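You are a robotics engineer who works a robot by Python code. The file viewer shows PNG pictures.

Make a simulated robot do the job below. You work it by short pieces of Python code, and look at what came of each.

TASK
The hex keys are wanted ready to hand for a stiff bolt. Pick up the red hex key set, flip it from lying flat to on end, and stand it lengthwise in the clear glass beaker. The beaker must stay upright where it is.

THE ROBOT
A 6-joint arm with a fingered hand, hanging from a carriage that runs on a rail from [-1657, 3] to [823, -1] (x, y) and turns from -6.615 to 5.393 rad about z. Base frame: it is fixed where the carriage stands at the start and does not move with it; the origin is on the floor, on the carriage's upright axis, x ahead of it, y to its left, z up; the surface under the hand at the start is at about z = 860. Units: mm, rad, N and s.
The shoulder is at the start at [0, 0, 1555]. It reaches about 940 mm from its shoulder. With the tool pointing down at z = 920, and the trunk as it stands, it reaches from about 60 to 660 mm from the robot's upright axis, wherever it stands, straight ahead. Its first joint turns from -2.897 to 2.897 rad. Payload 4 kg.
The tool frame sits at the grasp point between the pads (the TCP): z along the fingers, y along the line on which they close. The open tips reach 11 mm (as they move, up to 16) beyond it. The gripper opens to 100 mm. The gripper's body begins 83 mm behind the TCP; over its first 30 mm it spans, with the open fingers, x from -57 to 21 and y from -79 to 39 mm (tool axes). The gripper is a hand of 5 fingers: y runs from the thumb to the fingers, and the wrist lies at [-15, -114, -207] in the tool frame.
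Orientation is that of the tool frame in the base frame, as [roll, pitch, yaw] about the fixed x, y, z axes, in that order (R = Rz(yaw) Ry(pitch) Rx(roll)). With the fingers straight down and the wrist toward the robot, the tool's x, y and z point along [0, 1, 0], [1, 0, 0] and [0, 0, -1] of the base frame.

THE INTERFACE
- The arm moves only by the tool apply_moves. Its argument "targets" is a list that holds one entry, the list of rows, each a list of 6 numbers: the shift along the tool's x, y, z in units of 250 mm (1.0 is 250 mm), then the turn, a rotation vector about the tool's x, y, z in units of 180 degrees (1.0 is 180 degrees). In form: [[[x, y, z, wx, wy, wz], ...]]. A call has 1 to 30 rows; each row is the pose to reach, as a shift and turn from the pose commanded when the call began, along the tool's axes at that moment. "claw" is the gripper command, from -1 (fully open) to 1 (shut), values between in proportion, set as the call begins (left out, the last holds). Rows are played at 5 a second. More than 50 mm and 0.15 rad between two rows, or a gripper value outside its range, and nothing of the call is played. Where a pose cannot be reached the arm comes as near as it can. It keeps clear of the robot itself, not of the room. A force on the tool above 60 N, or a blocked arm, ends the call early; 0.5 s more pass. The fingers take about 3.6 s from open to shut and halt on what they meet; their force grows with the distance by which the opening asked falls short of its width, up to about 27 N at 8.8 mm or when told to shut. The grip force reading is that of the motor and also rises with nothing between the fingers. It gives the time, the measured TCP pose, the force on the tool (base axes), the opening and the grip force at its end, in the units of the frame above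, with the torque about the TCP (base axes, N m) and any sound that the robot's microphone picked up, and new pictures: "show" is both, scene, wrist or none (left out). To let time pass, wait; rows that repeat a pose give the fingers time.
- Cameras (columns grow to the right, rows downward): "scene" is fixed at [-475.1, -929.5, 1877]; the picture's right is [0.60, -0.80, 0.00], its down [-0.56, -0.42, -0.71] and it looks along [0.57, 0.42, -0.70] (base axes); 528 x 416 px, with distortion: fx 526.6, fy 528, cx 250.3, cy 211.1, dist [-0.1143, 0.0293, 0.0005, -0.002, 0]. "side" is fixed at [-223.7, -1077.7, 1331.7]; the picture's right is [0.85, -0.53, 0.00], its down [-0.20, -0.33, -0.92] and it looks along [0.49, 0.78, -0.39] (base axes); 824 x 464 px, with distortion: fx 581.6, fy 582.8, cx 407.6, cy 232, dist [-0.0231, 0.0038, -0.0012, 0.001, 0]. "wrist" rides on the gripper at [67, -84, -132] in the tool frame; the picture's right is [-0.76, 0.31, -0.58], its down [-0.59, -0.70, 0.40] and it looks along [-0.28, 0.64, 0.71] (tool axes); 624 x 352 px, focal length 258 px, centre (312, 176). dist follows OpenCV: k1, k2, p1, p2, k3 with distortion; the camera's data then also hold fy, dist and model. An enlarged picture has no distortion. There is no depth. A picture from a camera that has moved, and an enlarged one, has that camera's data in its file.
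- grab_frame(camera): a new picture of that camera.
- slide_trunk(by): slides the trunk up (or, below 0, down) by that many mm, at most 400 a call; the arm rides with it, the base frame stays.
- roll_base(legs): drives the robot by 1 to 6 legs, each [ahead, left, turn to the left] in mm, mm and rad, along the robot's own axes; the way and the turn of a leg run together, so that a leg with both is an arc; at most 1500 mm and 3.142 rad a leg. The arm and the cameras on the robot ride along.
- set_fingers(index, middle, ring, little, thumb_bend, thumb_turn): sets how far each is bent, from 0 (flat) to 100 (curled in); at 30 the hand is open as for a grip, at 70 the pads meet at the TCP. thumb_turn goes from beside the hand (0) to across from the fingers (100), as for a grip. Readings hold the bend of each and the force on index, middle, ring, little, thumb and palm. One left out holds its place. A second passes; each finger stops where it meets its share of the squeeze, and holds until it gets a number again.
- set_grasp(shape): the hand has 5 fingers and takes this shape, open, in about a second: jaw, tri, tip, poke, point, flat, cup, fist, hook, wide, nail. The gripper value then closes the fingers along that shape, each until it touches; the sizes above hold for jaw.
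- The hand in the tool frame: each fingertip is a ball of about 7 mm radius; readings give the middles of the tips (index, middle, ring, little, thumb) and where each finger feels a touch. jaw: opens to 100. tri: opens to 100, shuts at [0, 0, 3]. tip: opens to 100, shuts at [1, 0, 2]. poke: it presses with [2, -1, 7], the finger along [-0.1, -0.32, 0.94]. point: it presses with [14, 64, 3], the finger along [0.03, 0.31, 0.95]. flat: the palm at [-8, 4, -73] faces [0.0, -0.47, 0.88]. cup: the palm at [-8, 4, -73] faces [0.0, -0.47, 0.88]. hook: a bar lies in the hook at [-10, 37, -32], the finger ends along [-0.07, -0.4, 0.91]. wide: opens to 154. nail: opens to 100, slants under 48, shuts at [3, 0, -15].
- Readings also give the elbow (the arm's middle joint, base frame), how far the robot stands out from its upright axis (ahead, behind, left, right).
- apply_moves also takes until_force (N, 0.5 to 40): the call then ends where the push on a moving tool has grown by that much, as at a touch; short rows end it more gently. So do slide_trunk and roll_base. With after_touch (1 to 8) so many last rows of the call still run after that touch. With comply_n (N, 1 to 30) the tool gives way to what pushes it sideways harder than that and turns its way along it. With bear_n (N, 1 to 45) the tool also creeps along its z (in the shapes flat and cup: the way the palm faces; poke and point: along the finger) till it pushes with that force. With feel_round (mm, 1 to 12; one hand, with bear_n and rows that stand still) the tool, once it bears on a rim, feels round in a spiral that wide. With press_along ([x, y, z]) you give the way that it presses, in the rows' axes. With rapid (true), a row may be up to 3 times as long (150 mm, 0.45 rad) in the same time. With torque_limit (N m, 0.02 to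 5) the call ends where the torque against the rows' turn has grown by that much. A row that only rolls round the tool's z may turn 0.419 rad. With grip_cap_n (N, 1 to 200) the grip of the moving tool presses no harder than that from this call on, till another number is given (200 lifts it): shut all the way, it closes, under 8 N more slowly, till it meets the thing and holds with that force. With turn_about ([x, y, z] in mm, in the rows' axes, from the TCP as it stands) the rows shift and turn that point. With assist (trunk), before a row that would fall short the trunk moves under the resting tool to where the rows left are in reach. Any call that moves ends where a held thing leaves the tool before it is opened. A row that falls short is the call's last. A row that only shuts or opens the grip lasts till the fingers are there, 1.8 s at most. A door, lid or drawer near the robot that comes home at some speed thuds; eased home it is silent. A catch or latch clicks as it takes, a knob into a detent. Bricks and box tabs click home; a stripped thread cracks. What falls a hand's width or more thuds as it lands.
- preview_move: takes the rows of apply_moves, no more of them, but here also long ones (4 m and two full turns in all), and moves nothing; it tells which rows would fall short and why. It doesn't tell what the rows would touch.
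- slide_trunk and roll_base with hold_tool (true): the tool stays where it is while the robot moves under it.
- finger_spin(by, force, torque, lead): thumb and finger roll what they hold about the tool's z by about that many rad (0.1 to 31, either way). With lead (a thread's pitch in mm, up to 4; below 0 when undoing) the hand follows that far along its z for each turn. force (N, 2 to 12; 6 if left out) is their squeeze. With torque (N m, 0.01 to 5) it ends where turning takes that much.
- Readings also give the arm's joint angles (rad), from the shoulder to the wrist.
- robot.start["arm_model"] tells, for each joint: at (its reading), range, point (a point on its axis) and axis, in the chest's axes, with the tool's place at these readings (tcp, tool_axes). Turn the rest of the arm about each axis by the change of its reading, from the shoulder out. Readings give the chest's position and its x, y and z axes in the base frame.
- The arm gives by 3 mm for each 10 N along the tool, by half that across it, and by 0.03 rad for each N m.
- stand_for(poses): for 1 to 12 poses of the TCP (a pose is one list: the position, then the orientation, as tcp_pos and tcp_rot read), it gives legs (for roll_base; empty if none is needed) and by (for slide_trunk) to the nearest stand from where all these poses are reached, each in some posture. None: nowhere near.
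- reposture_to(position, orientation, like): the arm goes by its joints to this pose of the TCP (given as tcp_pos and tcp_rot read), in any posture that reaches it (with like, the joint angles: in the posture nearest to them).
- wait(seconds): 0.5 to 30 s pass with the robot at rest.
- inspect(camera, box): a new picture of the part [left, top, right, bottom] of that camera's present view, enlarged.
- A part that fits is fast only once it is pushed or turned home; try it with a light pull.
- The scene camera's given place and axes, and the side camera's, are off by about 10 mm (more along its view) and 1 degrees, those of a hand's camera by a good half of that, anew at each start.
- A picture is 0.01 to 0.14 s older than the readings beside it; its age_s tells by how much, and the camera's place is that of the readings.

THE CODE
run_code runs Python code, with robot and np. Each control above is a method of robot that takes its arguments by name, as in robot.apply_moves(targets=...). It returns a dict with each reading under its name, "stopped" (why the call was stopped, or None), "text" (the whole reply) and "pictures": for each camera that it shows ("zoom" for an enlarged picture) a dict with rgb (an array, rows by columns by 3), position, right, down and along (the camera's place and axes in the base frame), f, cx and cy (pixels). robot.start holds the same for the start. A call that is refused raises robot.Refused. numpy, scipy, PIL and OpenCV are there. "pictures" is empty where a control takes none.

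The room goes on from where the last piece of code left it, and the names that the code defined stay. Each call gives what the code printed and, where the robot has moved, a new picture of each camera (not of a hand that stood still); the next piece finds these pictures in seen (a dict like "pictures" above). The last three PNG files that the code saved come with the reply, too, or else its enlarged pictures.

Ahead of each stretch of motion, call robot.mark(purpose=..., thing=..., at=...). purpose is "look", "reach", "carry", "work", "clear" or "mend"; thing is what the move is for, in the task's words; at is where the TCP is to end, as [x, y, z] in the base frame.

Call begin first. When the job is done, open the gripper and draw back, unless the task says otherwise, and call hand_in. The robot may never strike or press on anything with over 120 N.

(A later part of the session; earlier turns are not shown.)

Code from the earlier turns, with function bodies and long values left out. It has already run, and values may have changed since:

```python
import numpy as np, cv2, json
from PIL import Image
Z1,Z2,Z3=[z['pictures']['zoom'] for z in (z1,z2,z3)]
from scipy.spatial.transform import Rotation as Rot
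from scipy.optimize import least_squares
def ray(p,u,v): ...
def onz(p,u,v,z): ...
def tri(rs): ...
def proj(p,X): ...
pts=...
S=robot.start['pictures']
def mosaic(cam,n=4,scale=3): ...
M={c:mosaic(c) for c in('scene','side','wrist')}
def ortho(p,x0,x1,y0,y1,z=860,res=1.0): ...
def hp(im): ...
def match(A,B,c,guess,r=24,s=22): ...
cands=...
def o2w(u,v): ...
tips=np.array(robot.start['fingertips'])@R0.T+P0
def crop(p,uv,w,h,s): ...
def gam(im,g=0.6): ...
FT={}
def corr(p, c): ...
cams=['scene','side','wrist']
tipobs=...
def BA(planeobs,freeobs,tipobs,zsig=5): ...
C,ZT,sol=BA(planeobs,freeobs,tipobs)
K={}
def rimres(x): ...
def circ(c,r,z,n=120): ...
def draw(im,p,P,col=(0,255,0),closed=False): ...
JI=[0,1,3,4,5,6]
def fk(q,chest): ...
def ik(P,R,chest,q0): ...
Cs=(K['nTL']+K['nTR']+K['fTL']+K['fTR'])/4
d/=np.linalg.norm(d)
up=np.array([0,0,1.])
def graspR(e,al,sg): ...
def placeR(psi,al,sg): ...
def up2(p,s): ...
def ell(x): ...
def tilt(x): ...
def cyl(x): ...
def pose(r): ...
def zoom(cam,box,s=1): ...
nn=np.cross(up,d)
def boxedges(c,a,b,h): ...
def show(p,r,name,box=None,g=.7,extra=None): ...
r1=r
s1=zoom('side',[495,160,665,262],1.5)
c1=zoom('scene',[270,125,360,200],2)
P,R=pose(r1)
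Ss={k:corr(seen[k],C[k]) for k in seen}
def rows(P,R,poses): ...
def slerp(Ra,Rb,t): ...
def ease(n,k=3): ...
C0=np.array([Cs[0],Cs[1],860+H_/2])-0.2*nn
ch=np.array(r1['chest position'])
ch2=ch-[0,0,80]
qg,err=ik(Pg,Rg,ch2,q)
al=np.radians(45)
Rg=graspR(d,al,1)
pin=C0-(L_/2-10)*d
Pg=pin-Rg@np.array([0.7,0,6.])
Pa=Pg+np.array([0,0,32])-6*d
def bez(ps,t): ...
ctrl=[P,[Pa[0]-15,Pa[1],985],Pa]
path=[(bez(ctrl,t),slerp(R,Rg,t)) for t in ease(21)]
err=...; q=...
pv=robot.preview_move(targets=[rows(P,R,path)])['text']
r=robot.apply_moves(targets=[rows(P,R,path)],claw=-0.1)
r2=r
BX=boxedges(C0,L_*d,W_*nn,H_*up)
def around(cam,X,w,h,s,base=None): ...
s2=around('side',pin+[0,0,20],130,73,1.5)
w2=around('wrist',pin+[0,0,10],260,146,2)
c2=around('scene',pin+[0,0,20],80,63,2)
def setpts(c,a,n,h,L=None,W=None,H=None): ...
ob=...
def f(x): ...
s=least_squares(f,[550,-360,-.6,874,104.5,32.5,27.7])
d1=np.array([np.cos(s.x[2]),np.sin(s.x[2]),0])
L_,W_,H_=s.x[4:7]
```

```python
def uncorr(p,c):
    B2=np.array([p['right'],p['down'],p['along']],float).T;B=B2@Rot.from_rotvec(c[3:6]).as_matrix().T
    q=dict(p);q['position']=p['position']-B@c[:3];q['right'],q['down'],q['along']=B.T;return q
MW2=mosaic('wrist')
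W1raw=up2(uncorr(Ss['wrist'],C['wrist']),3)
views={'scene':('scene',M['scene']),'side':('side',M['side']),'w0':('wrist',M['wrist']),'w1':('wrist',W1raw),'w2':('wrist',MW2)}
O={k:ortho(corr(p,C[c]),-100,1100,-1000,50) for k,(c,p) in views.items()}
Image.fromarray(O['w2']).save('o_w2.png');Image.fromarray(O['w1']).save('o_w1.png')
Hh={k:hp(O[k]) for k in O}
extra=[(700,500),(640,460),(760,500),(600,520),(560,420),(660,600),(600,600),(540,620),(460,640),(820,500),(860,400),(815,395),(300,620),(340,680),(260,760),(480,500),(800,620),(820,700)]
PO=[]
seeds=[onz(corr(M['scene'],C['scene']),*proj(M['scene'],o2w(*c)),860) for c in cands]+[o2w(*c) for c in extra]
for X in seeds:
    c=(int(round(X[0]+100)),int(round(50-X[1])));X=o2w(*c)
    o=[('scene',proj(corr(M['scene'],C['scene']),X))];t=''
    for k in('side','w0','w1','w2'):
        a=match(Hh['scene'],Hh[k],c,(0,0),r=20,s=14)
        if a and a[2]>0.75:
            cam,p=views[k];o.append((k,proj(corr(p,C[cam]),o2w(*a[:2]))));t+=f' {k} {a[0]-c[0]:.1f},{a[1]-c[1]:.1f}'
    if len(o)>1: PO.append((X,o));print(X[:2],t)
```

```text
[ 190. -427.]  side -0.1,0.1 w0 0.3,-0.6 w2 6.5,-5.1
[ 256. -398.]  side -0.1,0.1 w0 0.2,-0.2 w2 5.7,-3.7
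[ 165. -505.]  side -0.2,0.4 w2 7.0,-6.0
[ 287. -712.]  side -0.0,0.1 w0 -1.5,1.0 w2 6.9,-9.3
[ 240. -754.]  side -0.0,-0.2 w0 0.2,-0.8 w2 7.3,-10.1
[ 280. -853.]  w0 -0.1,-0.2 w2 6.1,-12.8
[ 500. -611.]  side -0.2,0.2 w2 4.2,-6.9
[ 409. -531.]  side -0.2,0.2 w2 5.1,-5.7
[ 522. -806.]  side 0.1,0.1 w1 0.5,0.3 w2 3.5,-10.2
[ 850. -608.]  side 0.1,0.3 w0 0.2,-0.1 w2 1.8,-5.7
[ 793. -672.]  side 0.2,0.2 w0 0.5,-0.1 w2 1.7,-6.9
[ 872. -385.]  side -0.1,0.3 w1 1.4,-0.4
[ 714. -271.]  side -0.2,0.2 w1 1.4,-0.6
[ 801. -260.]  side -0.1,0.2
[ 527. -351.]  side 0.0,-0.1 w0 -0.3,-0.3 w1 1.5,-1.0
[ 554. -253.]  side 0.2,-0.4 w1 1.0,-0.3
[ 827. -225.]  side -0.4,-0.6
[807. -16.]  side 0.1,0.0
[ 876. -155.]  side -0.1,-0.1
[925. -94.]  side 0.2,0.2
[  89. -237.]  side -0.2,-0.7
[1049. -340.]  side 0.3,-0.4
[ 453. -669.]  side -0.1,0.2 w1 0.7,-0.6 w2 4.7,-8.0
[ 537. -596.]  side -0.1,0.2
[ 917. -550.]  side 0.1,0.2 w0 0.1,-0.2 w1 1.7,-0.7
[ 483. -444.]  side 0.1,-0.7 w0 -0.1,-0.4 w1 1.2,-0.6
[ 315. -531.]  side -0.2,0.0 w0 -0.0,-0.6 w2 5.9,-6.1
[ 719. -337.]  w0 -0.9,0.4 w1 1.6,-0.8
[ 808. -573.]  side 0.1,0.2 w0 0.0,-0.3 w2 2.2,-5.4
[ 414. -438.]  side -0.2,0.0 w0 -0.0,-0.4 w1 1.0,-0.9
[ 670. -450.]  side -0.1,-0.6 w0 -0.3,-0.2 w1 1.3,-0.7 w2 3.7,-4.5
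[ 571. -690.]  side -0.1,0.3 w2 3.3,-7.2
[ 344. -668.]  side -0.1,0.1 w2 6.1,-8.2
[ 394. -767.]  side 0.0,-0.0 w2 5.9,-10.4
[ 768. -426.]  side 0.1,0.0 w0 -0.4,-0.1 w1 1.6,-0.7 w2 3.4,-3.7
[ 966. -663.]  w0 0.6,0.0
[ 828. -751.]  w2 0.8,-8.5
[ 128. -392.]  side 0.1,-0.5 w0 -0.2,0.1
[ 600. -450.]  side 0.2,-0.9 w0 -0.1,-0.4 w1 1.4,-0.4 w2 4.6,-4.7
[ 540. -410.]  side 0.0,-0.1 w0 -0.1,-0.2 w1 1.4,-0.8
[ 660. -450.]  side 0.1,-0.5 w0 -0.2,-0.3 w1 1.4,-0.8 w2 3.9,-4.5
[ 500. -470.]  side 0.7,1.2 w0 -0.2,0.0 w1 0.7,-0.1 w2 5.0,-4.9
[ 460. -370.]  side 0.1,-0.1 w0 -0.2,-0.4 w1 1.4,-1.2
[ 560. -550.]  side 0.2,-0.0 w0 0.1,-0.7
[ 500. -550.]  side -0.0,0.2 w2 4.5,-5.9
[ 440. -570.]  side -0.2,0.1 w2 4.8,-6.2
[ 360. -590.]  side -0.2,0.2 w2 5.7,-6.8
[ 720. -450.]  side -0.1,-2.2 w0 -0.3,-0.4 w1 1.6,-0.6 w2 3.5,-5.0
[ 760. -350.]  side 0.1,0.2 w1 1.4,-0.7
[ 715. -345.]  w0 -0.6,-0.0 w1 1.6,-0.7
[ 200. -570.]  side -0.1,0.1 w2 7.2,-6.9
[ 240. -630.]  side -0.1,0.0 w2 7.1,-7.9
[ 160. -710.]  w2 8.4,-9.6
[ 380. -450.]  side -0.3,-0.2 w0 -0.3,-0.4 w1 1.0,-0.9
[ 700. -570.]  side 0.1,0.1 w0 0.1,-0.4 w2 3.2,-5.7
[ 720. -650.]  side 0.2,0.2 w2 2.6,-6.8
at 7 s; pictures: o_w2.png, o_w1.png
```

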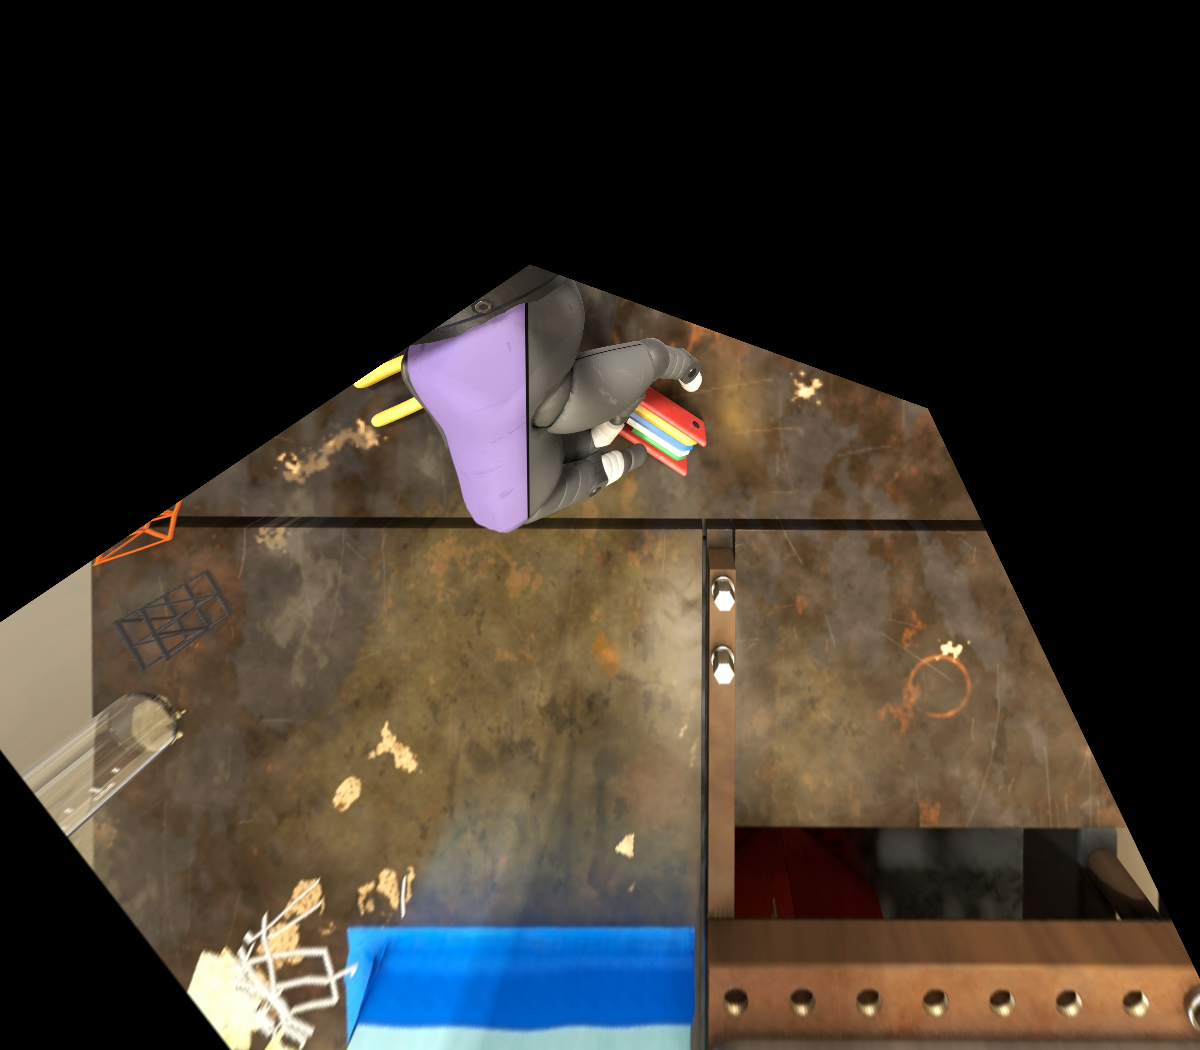

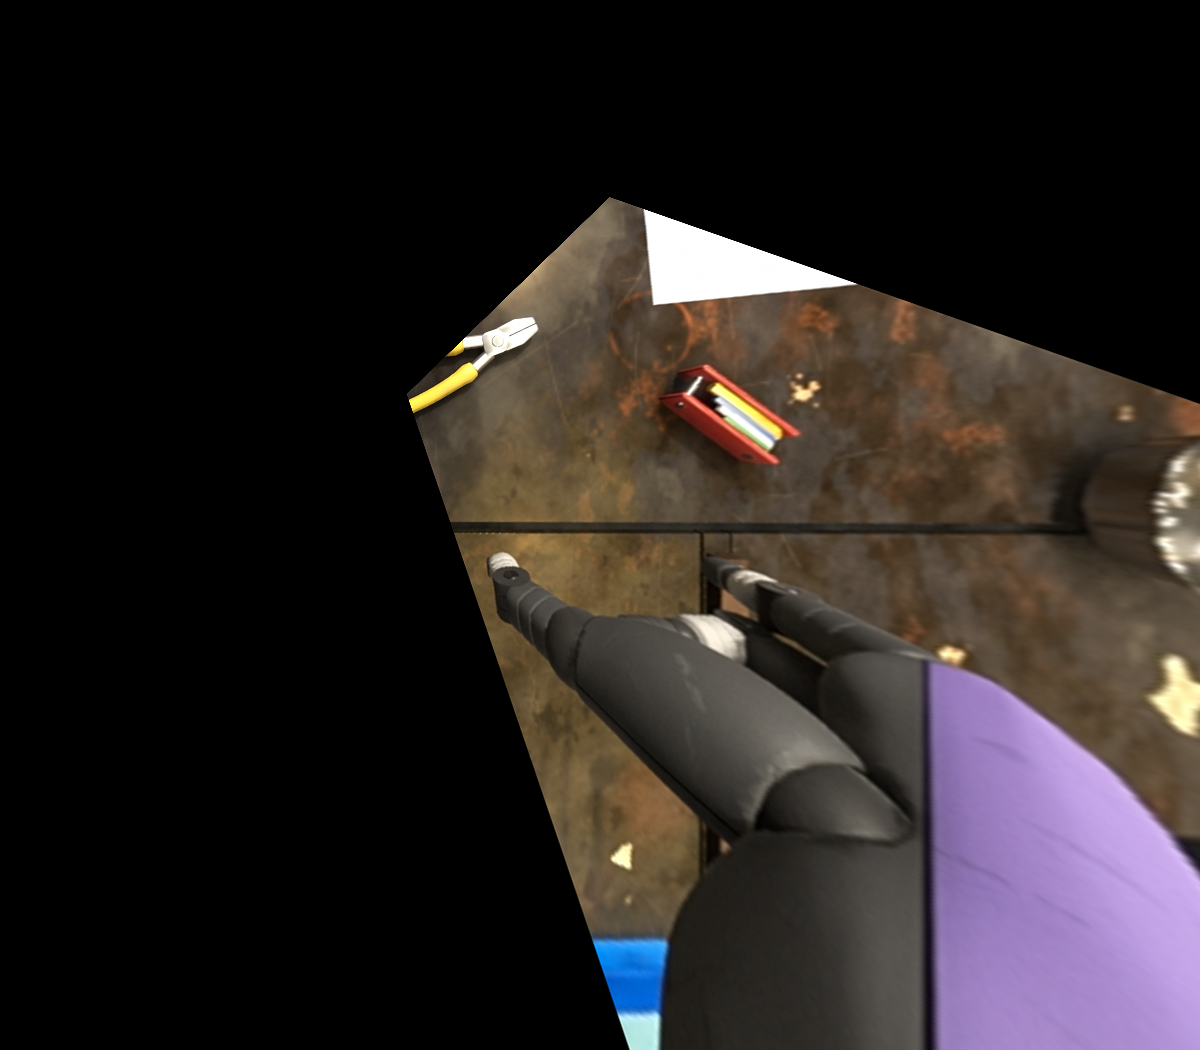

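```python
Cold={k:v.copy() for k,v in C.items()}
raw={n:uncorr(globals()[n],Cold[c]) for n,c in(('s1','side'),('c1','scene'),('w1','wrist'),('s2','side'),('c2','scene'),('w2','wrist'),('b1b','scene'),('b1c','scene'),('b2b','side'),('B2','side'))}
poses={'w0':pose(robot.start),'w1':pose(r1),'w2':pose(r2)}
FO=[(K[k],[('scene',Z1,pts[k][0]),('side',Z2,pts[k][1]),('w0',Z3,pts[k][2]),('w1',raw['w1'],uv)]) for k,uv in(('rivL',(408,525)),('rivR',(931,491)))]
# hand-fixed features: (nominal tool point, sigma, [(pose key, view, picture, uv, px sigma)])
ft0=np.array(robot.start['fingertips'])
HO=[(ft0[i],3,[('w0',{'wrist':'w0'}.get(c,c),p,uv,sg) for c,p,T,uv,sg in tipobs if np.allclose(T,tips[i])]) for i in range(5)]
HO.append((np.array([-8.2,-59,-18.3]),30,[('w0','side',FT['side'],(376,413),2),('w0','scene',FT['scene'],(293,476),3),('w1','side',raw['s1'],(300,445),2),('w1','scene',raw['c1'],(326,670),3)]))
def BA2():
    wk=list(poses);n=len(PO);o0=19+6*len(wk)
    idx={k:[i for i,(X,o) in enumerate(PO) if k in dict(o)] for k in views};uvs={k:np.array([dict(PO[i][1])[k] for i in idx[k]]) for k in views}
    sc=np.array([1,1,1,1e-3,1e-3,1e-3])
    def unpack(x): return {c:x[6*i:6*i+6]*sc for i,c in enumerate(cams)},{k:x[19+6*i:25+6*i]*sc for i,k in enumerate(wk)}
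    def res(x):
        Cc,N=unpack(x);RN={k:Rot.from_rotvec(N[k][3:]).as_matrix() for k in N}
        def cc(k,p):
            if k in Cc: return corr(p,Cc[k])
            q=corr(p,Cc['wrist']);q['position']=poses[k][0]+N[k][:3]+RN[k]@(q['position']-poses[k][0])
            for a in('right','down','along'): q[a]=RN[k]@q[a]
            return q
        r=[Cc[c]/((0.6 if c=='wrist' else 1)*np.array([7,7,12,.012,.012,.012])) for c in cams]+[[(x[18]-860)/5]]
        r+=[N[k]/np.array([.5,.5,.5,.0015,.0015,.0015]) for k in N]
        XP=np.c_[x[o0:o0+2*n].reshape(-1,2),np.full(n,x[18])]
        for k in views:
            if idx[k]: r.append(((proj(cc(k,views[k][1]),XP[idx[k]])-uvs[k])/0.4).ravel())
        j=o0+2*n
        for X,o in FO:
            for k,p,uv in o: r.append((proj(cc(k,p),x[j:j+3])-uv)/1.5)
            j+=3
        for X,sg,o in HO:
            T=x[j:j+3];j+=3;r.append((T-X)/sg)
            for pk,k,p,uv,s_ in o: r.append((proj(cc(k,p),poses[pk][0]+N[pk][:3]+RN[pk]@poses[pk][1]@T)-uv)/s_)
        return np.concatenate(r)
    x0=np.concatenate([Cold[c]/sc for c in cams]+[[860],np.zeros(6*len(wk))]+[X[:2] for X,o in PO]+[X for X,o in FO]+[h[0] for h in HO])
    s=least_squares(res,x0,loss='soft_l1',f_scale=2,max_nfev=15)
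    print(s.x[:18].reshape(3,6),s.x[18],'\n',s.x[19:o0].reshape(-1,6),'rms',np.sqrt(np.mean(s.fun**2)),'\n',s.x[-3*len(HO):].reshape(-1,3)-[h[0] for h in HO])
    sig=np.sqrt(np.diag(np.linalg.inv(s.jac.T@s.jac)));print(sig[:19],sig[o0:o0+4])
    return (*unpack(s.x),s.x[18])
C,N,ZT=BA2()
def recal():
    for n_,c in(('s2','side'),('c2','scene'),('w2','wrist'),('b1b','scene'),('b1c','scene'),('b2b','side'),('B2','side')): globals()[n_].update(corr(raw[n_],C[c]))
recal()
s=least_squares(f,[550,-360,-.6,874,104.5,32.5,27.7]);print(s.x,np.degrees(s.x[2]),s.fun.reshape(-1,2).T)
C1=np.array([s.x[0],s.x[1],s.x[3]]);d1=np.array([np.cos(s.x[2]),np.sin(s.x[2]),0]);n1=np.cross(up,d1);L_,W_,H_=s.x[4:7]
s=least_squares(cyl,[41,-680,954,35,0,0,33]);print(s.x.round(3).tolist(),np.abs(s.fun).max());BK=s.x
BX=boxedges(C1,L_*d1,W_*n1,H_*up)
show(s2,r2,'a',BX);show(w2,r2,'b',BX);show(c2,r2,'c',BX)
```

```text
[[  1.9    7.79  12.64  -2.35  10.89   0.57]
 [ -0.31  -9.13   1.18   0.64 -10.8    2.86]
 [ -6.33  -1.09 -10.14  -1.33  -2.53   4.49]] 860.1883058272484 
 [[ 0.    0.18  0.04  0.34  0.18 -1.07]
 [-0.45 -0.09 -0.57 -0.79 -0.09 -0.91]
 [-0.18  0.09  0.46 -1.6   0.4   1.28]] rms 0.7486892860105393 
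 [[ 0.41  2.13 -0.46]
 [ 0.37  1.93 -1.11]
 [ 0.92  2.   -0.57]
 [ 0.15  1.56 -0.75]
 [-0.09  1.7   0.68]
 [ 1.18  3.48 -0.79]]
[2.17 1.28 3.87 0.57 1.47 1.26 1.79 1.28 2.73 0.34 1.71 0.7  0.59 0.76
 1.38 1.15 1.31 1.51 1.28] [0.84 0.74 0.72 0.69]
[ 549.81 -359.91   -0.58  873.88  104.65   33.46   28.51] -33.23056782791025 [[-1.58 -0.16  3.09  0.96  1.48 -1.76  0.42 -0.85  0.34 -3.26 -2.11  1.1
  -0.75 -0.26 -3.49 -1.37 -0.29 -0.9  -0.04 -3.24 -1.65 -3.11]
 [-0.21  0.04  0.9   0.86  0.67  1.99 -1.52 -0.87 -2.43 -1.55 -0.67  2.54
   0.44  1.93  0.54  1.21  0.19  1.42 -2.24  0.4  -0.05 -2.32]]
[42.289, -679.762, 956.587, 34.459, -0.019, -0.057, 34.36] 0.7168211635027646
at 7 s; pictures: a.png, b.png, c.png
```

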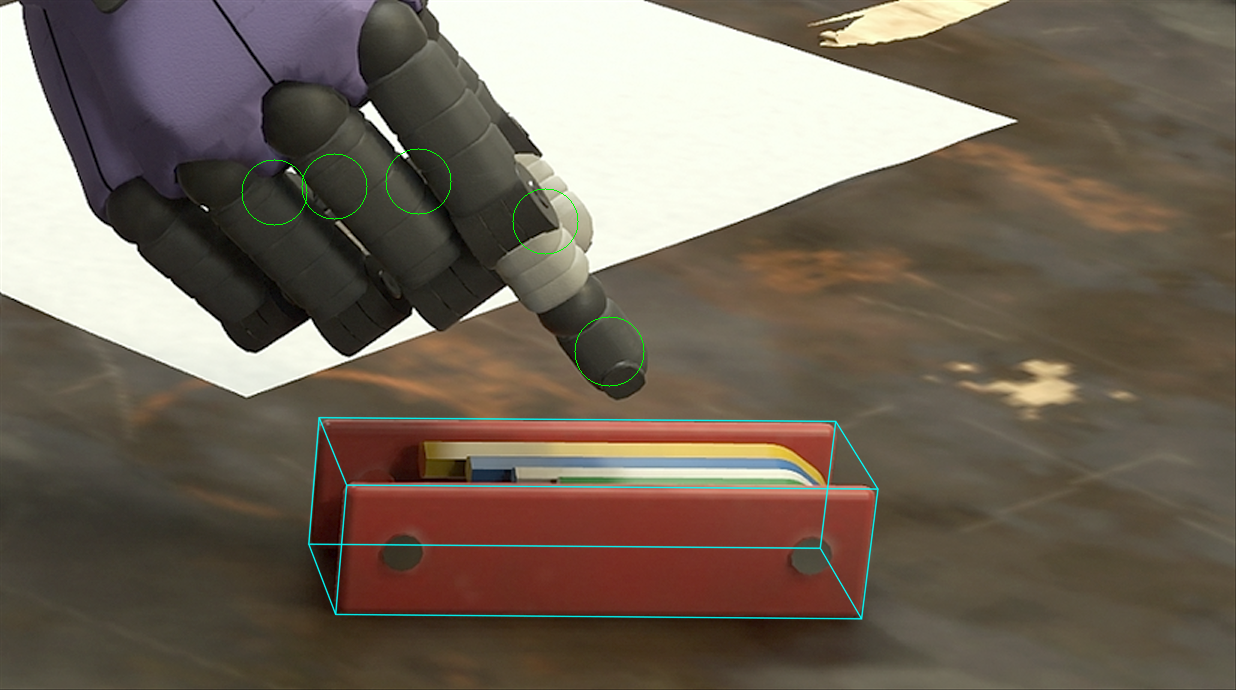

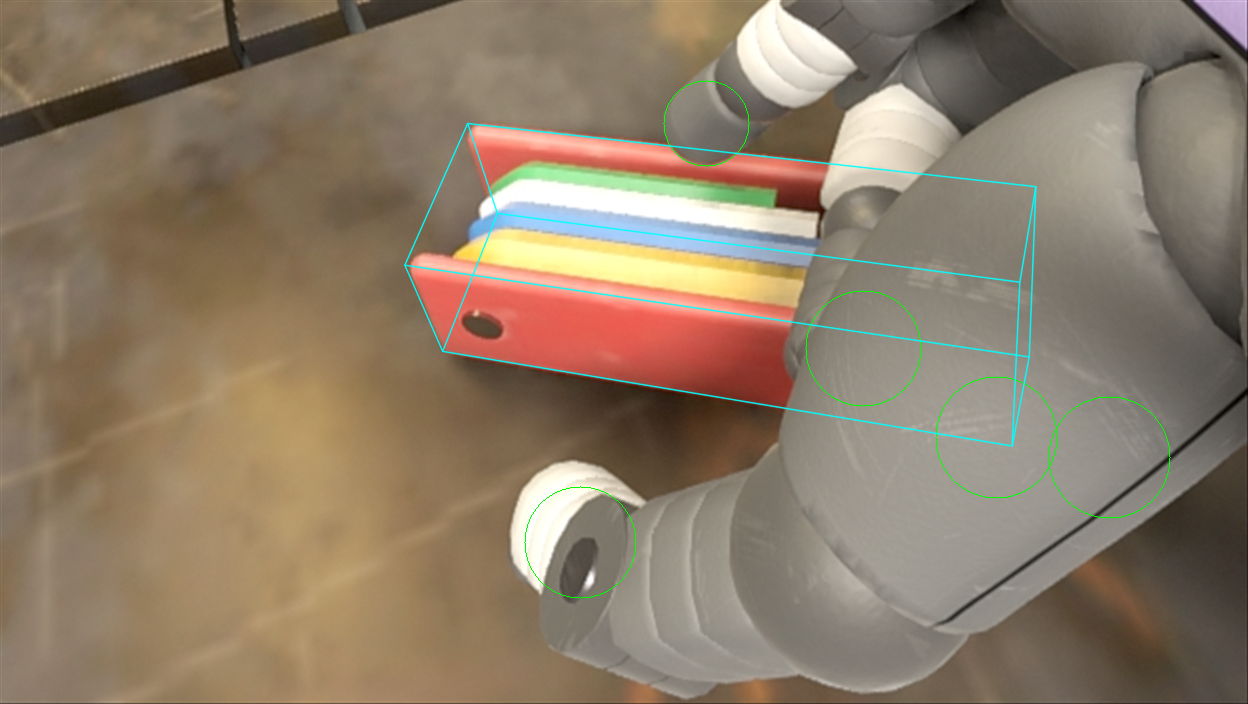

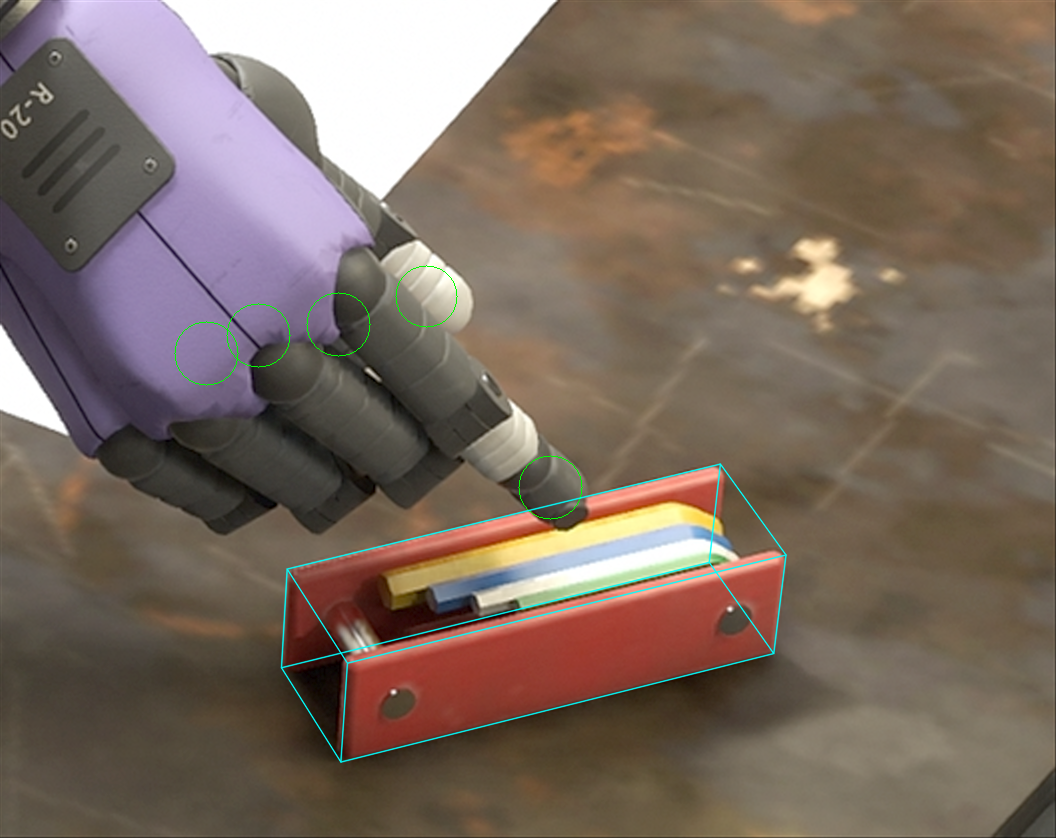

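```python
L_,W_,H_=104.2,33.0,28.0
PIN=np.array([0.5,-0.3,4.])
Rg=graspR(d1,al,1)
pin=C1-(L_/2-10.5)*d1;pin[2]=875.2
Pg=pin-Rg@PIN
P,R=pose(r2);P=P+N['w2'][:3]
A_=Pg-3*d1;A_[2]=916
def arc(ctrl,ts):
    T=np.linspace(0,1,200);X=np.array([bez(ctrl,t) for t in T]);s=np.r_[0,np.cumsum(np.linalg.norm(np.diff(X,axis=0),axis=1))]
    return [bez(ctrl,np.interp(t*s[-1],s,T)) for t in ts]
ts=ease(9,2)
path=[(p,slerp(R,Rg,min(1,t*1.5))) for p,t in zip(arc([P,A_,A_,Pg],ts),ts)]
for p,_ in path: print((p-Pg)@np.array([d1,n1,up]).T)
robot.mark(purpose='reach',thing='red hex key set',at=[float(a) for a in Pg])
r=robot.apply_moves(targets=[rows(P,R,path)]);print(r['text']);r3=r;print(Pg)
BX=boxedges(C1,L_*d1,W_*n1,H_*up)
s3=around('side',pin+[15,-10,10],130,73,1.5);show(s3,r,'a',BX)
w3=around('wrist',pin+20*d1,300,170,2);show(w3,r,'b',BX)
c3=around('scene',pin+[15,-10,10],80,63,2);show(c3,r,'c',BX)
```

```text
[39.85 29.36 36.53]
[33.23 24.83 36.79]
[23.3  18.02 37.03]
[13.4  11.19 36.68]
[ 3.9   4.5  33.87]
[-0.86  0.7  24.01]
[-0.86  0.05 12.01]
[-0.31  0.    4.  ]
[0. 0. 0.]
time_s: 9.5
tcp_pos: [513.5, -336.8, 875.2]
tcp_rot: [-3.139, -0.786, -0.591]
wrist_force: [-0.6, 0.5, -0.4]
ft_torque: [0.03, 0.02, 0.01]
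finger_gap: 52.7
finger_force: 0.1
shape: tip
bend: [48.0, 91.0, 94.0, 96.0, 47.0, 100.0]
finger forces: [0.0, 0.0, 0.0, 0.1, 0.0, 0.0]
fingertips: [[1.0, 34.3, 3.9], [-9.9, -11.6, -31.9], [-24.0, -17.6, -40.8], [-33.6, -16.4, -48.6], [-0.7, -36.0, 2.3]]
joint angles: [0.442, -0.131, 0.0, 1.237, 0.785, -0.3, 1.422]
elbow: [236.8, 3.2, 1180.0]
joints allow a turn about the tool's z of: [1.396, -1.571]
trunk travel left (down, up): [-508.0, 92.0]
robot x, y, heading: [248.6, -2.5, -0.0]
stands out: [299.0, 94.0, 94.0, 377.0]
chest position: [247.8, 0.8, 1555.0]
chest axes: [[1.0, -0.0019, 0.0], [0.0019, 1.0, 0.0], [0.0, 0.0, 1.0]]
[ 512.19 -335.62  877.67]
at 10 s; pictures: scene, wrist, side, a.png, b.png, c.png
```

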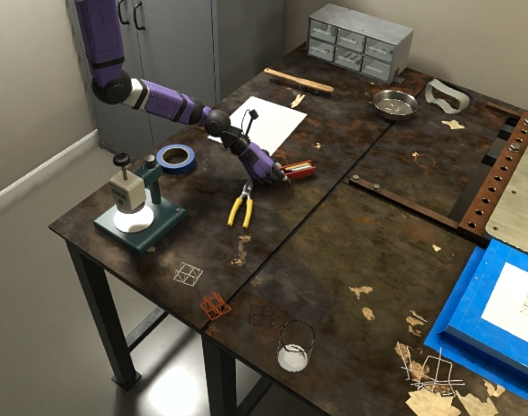

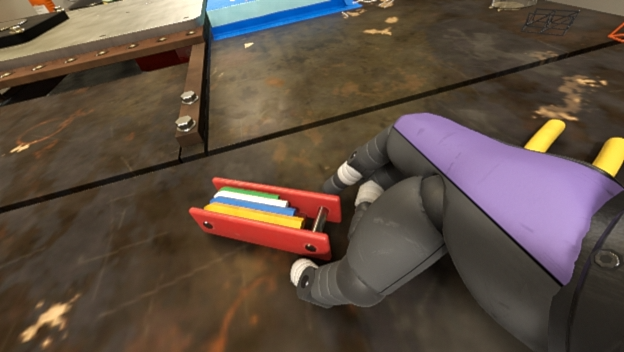

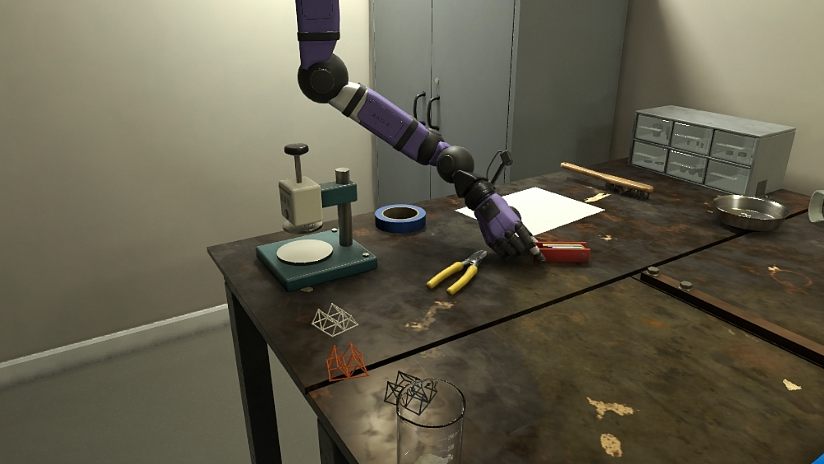

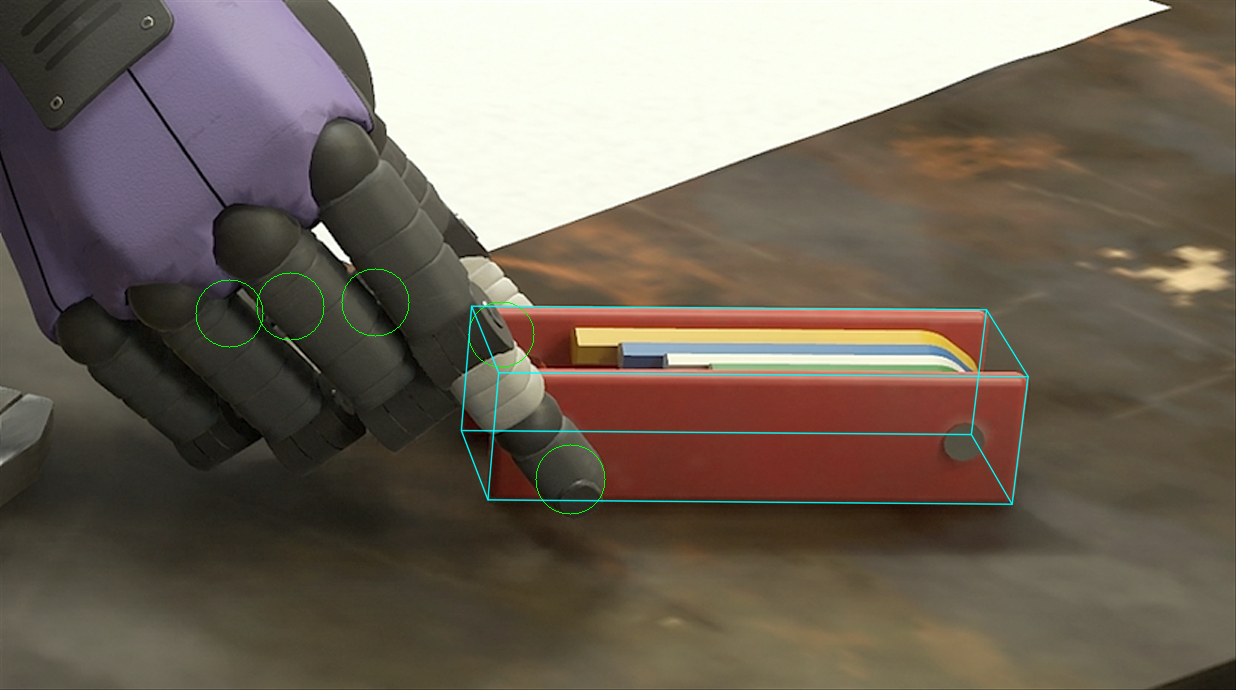

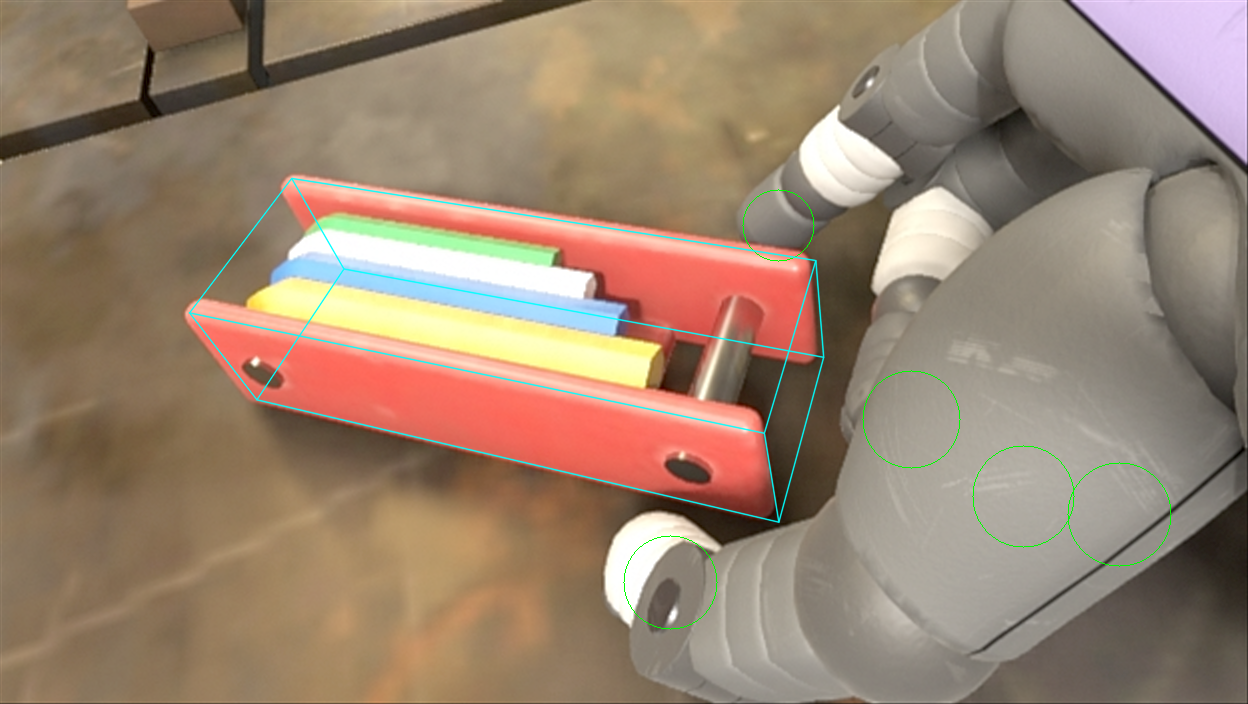

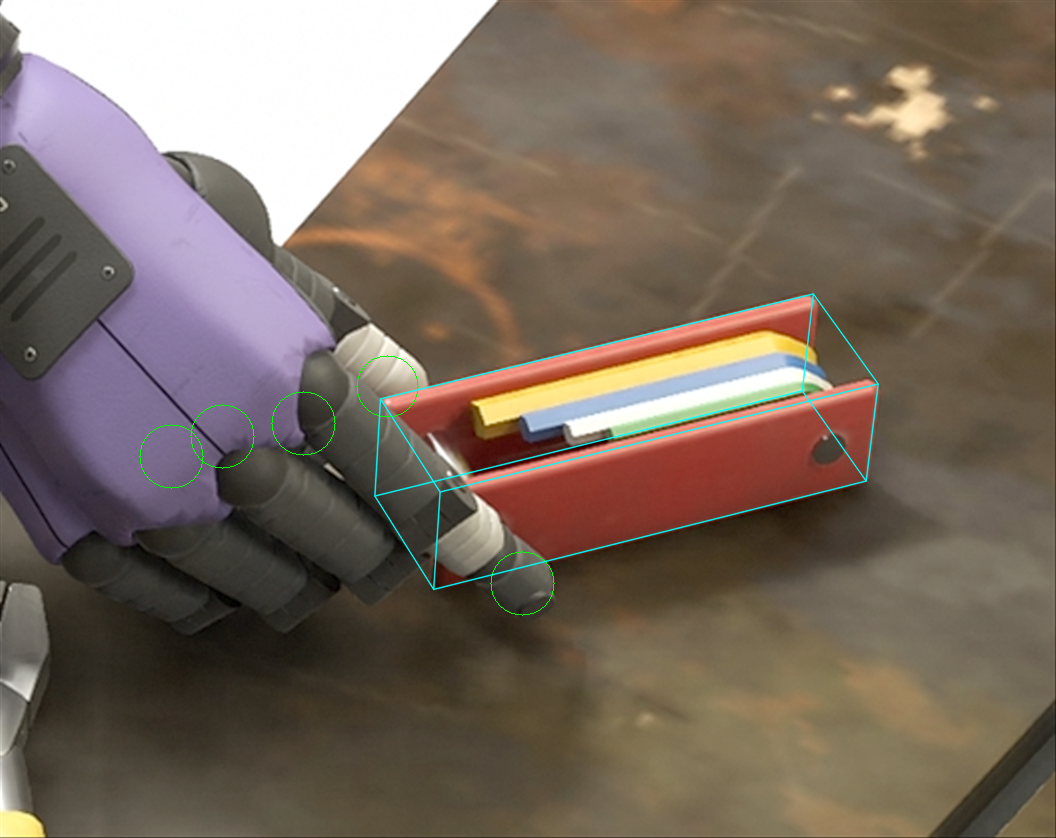

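```python
s3=around('side',pin+[15,-10,10],130,73,1.5);c3=around('scene',pin+[15,-10,10],80,63,2)
Xa=tri([ray(s2,625,381),ray(c2,570,517)])[0];P2,R2=pose(r2);nail=(Xa-P2-N['w2'][:3])@R2;print('nail in tool',nail)
def track(pa,uva,pb,uvb,rr=28,ss=25):
    g=lambda p:cv2.GaussianBlur(gam(p['rgb']).astype(np.float32)[...,1],(0,0),1)
    return match(g(pa),g(pb),uva,np.array(uvb)-uva,rr,ss)
P3,R3=pose(r3)
print(tri([ray(s3,578,491),ray(c3,535,603)]), 'tcp from nail',tri([ray(s3,578,491),ray(c3,535,603)])[0]-R3@nail)
ob3=[(w3,'frivR',(263,373)),(w3,'frivL',(688,468)),(w3,'fTR',(188,311)),(w3,'nTR',(289,177)),(w3,'nTL',(810,256)),(w3,'fBL',(772,514)),(w3,'fTL',(758,427))]
o=setpts(C1,d1,n1,up)
s=least_squares(lambda x:np.concatenate([proj(p,o[k]-x)-uv for p,k,uv in ob3]),[0,0,0]);print('tcp from wrist view',P3+s.x,s.fun,'target',Pg)
show(s3,r3,'a',BX)
```

```text
nail in tool [-0.12 40.96  8.41]
(array([ 492.81, -373.62,  874.28]), [np.float64(0.23874439535160544), np.float64(0.2387443953516954)]) tcp from nail [ 510.69 -336.32  880.38]
tcp from wrist view [ 512.77 -337.    873.6 ] [ 2.97 -2.67  6.3  -1.82 -2.1  -2.11 -3.05  0.94 -2.38  3.83 -0.63  0.76
 -1.54  0.84] target [ 512.19 -335.62  877.67]
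at 10 s; pictures: a.png
```

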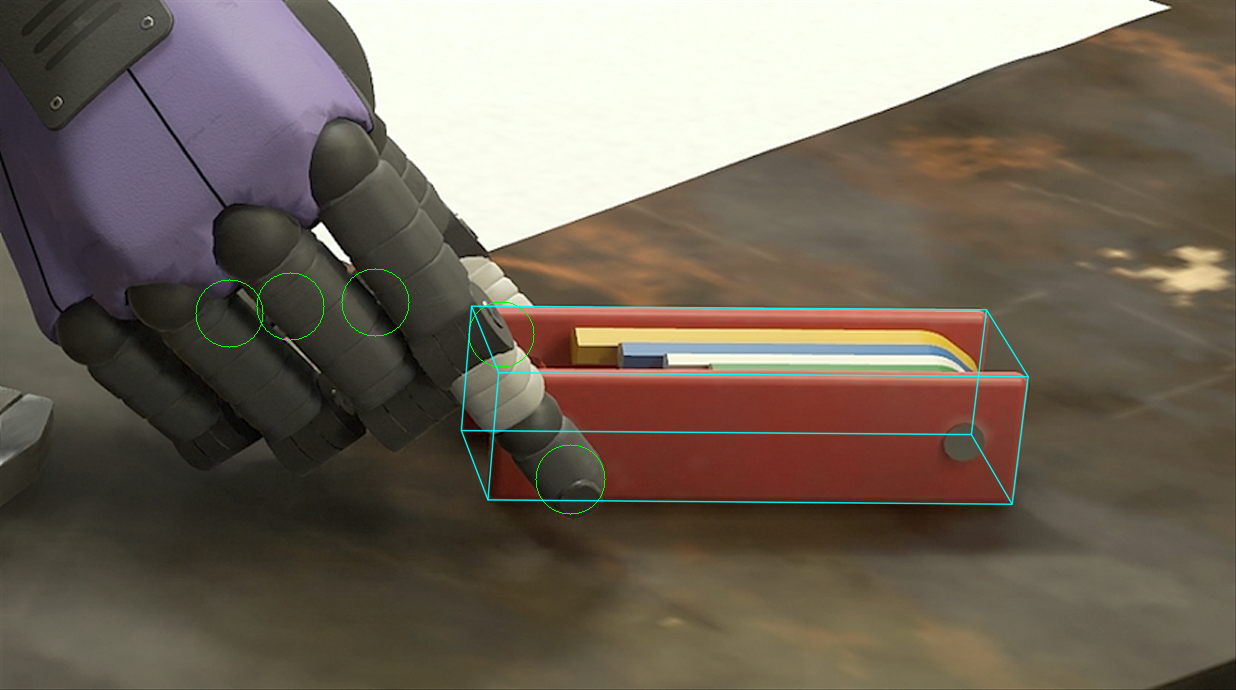

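```python
r=robot.apply_moves(targets=[[[0,0,0,0,0,0]]],claw=1);print(r['text']);r4=r
s4=around('side',pin+[15,-10,10],130,73,1.5);show(s4,r,'a',BX)
w4=around('wrist',pin+20*d1,300,170,2);show(w4,r,'b',BX)
c4=around('scene',pin+[15,-10,10],80,63,2);show(c4,r,'c',BX)
```

```text
time_s: 11.6
tcp_pos: [513.3, -336.6, 875.1]
tcp_rot: [-3.14, -0.784, -0.588]
wrist_force: [0.2, 0.0, -0.3]
mean force: [-0.08, -0.05, -0.11]
ft_torque: [-0.04, -0.02, 0.03]
finger_gap: 29.8
finger_force: 27.9
shape: tip
bend: [59.0, 96.0, 98.0, 100.0, 56.0, 100.0]
finger forces: [26.0, 0.1, 0.1, 0.1, 25.9, 0.0]
fingertips: [[-0.3, 19.0, 3.4], [-8.7, -15.2, -39.4], [-22.8, -19.1, -47.1], [-31.3, -17.9, -57.5], [-0.2, -24.1, 2.7]]
touch: [[0.0, 17.3, 3.5], -, -, -, [-0.3, -18.9, 3.1]]
joint angles: [0.443, -0.131, 0.0, 1.239, 0.784, -0.3, 1.422]
elbow: [236.8, 3.2, 1180.0]
joints allow a turn about the tool's z of: [1.396, -1.571]
trunk travel left (down, up): [-508.0, 92.0]
robot x, y, heading: [248.6, -2.5, -0.0]
stands out: [293.0, 94.0, 94.0, 365.0]
chest position: [247.8, 0.8, 1555.0]
chest axes: [[1.0, -0.0018, 0.0], [0.0018, 1.0, 0.0], [0.0, 0.0, 1.0]]
at 12 s; pictures: scene, wrist, side, a.png, b.png, c.png
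```

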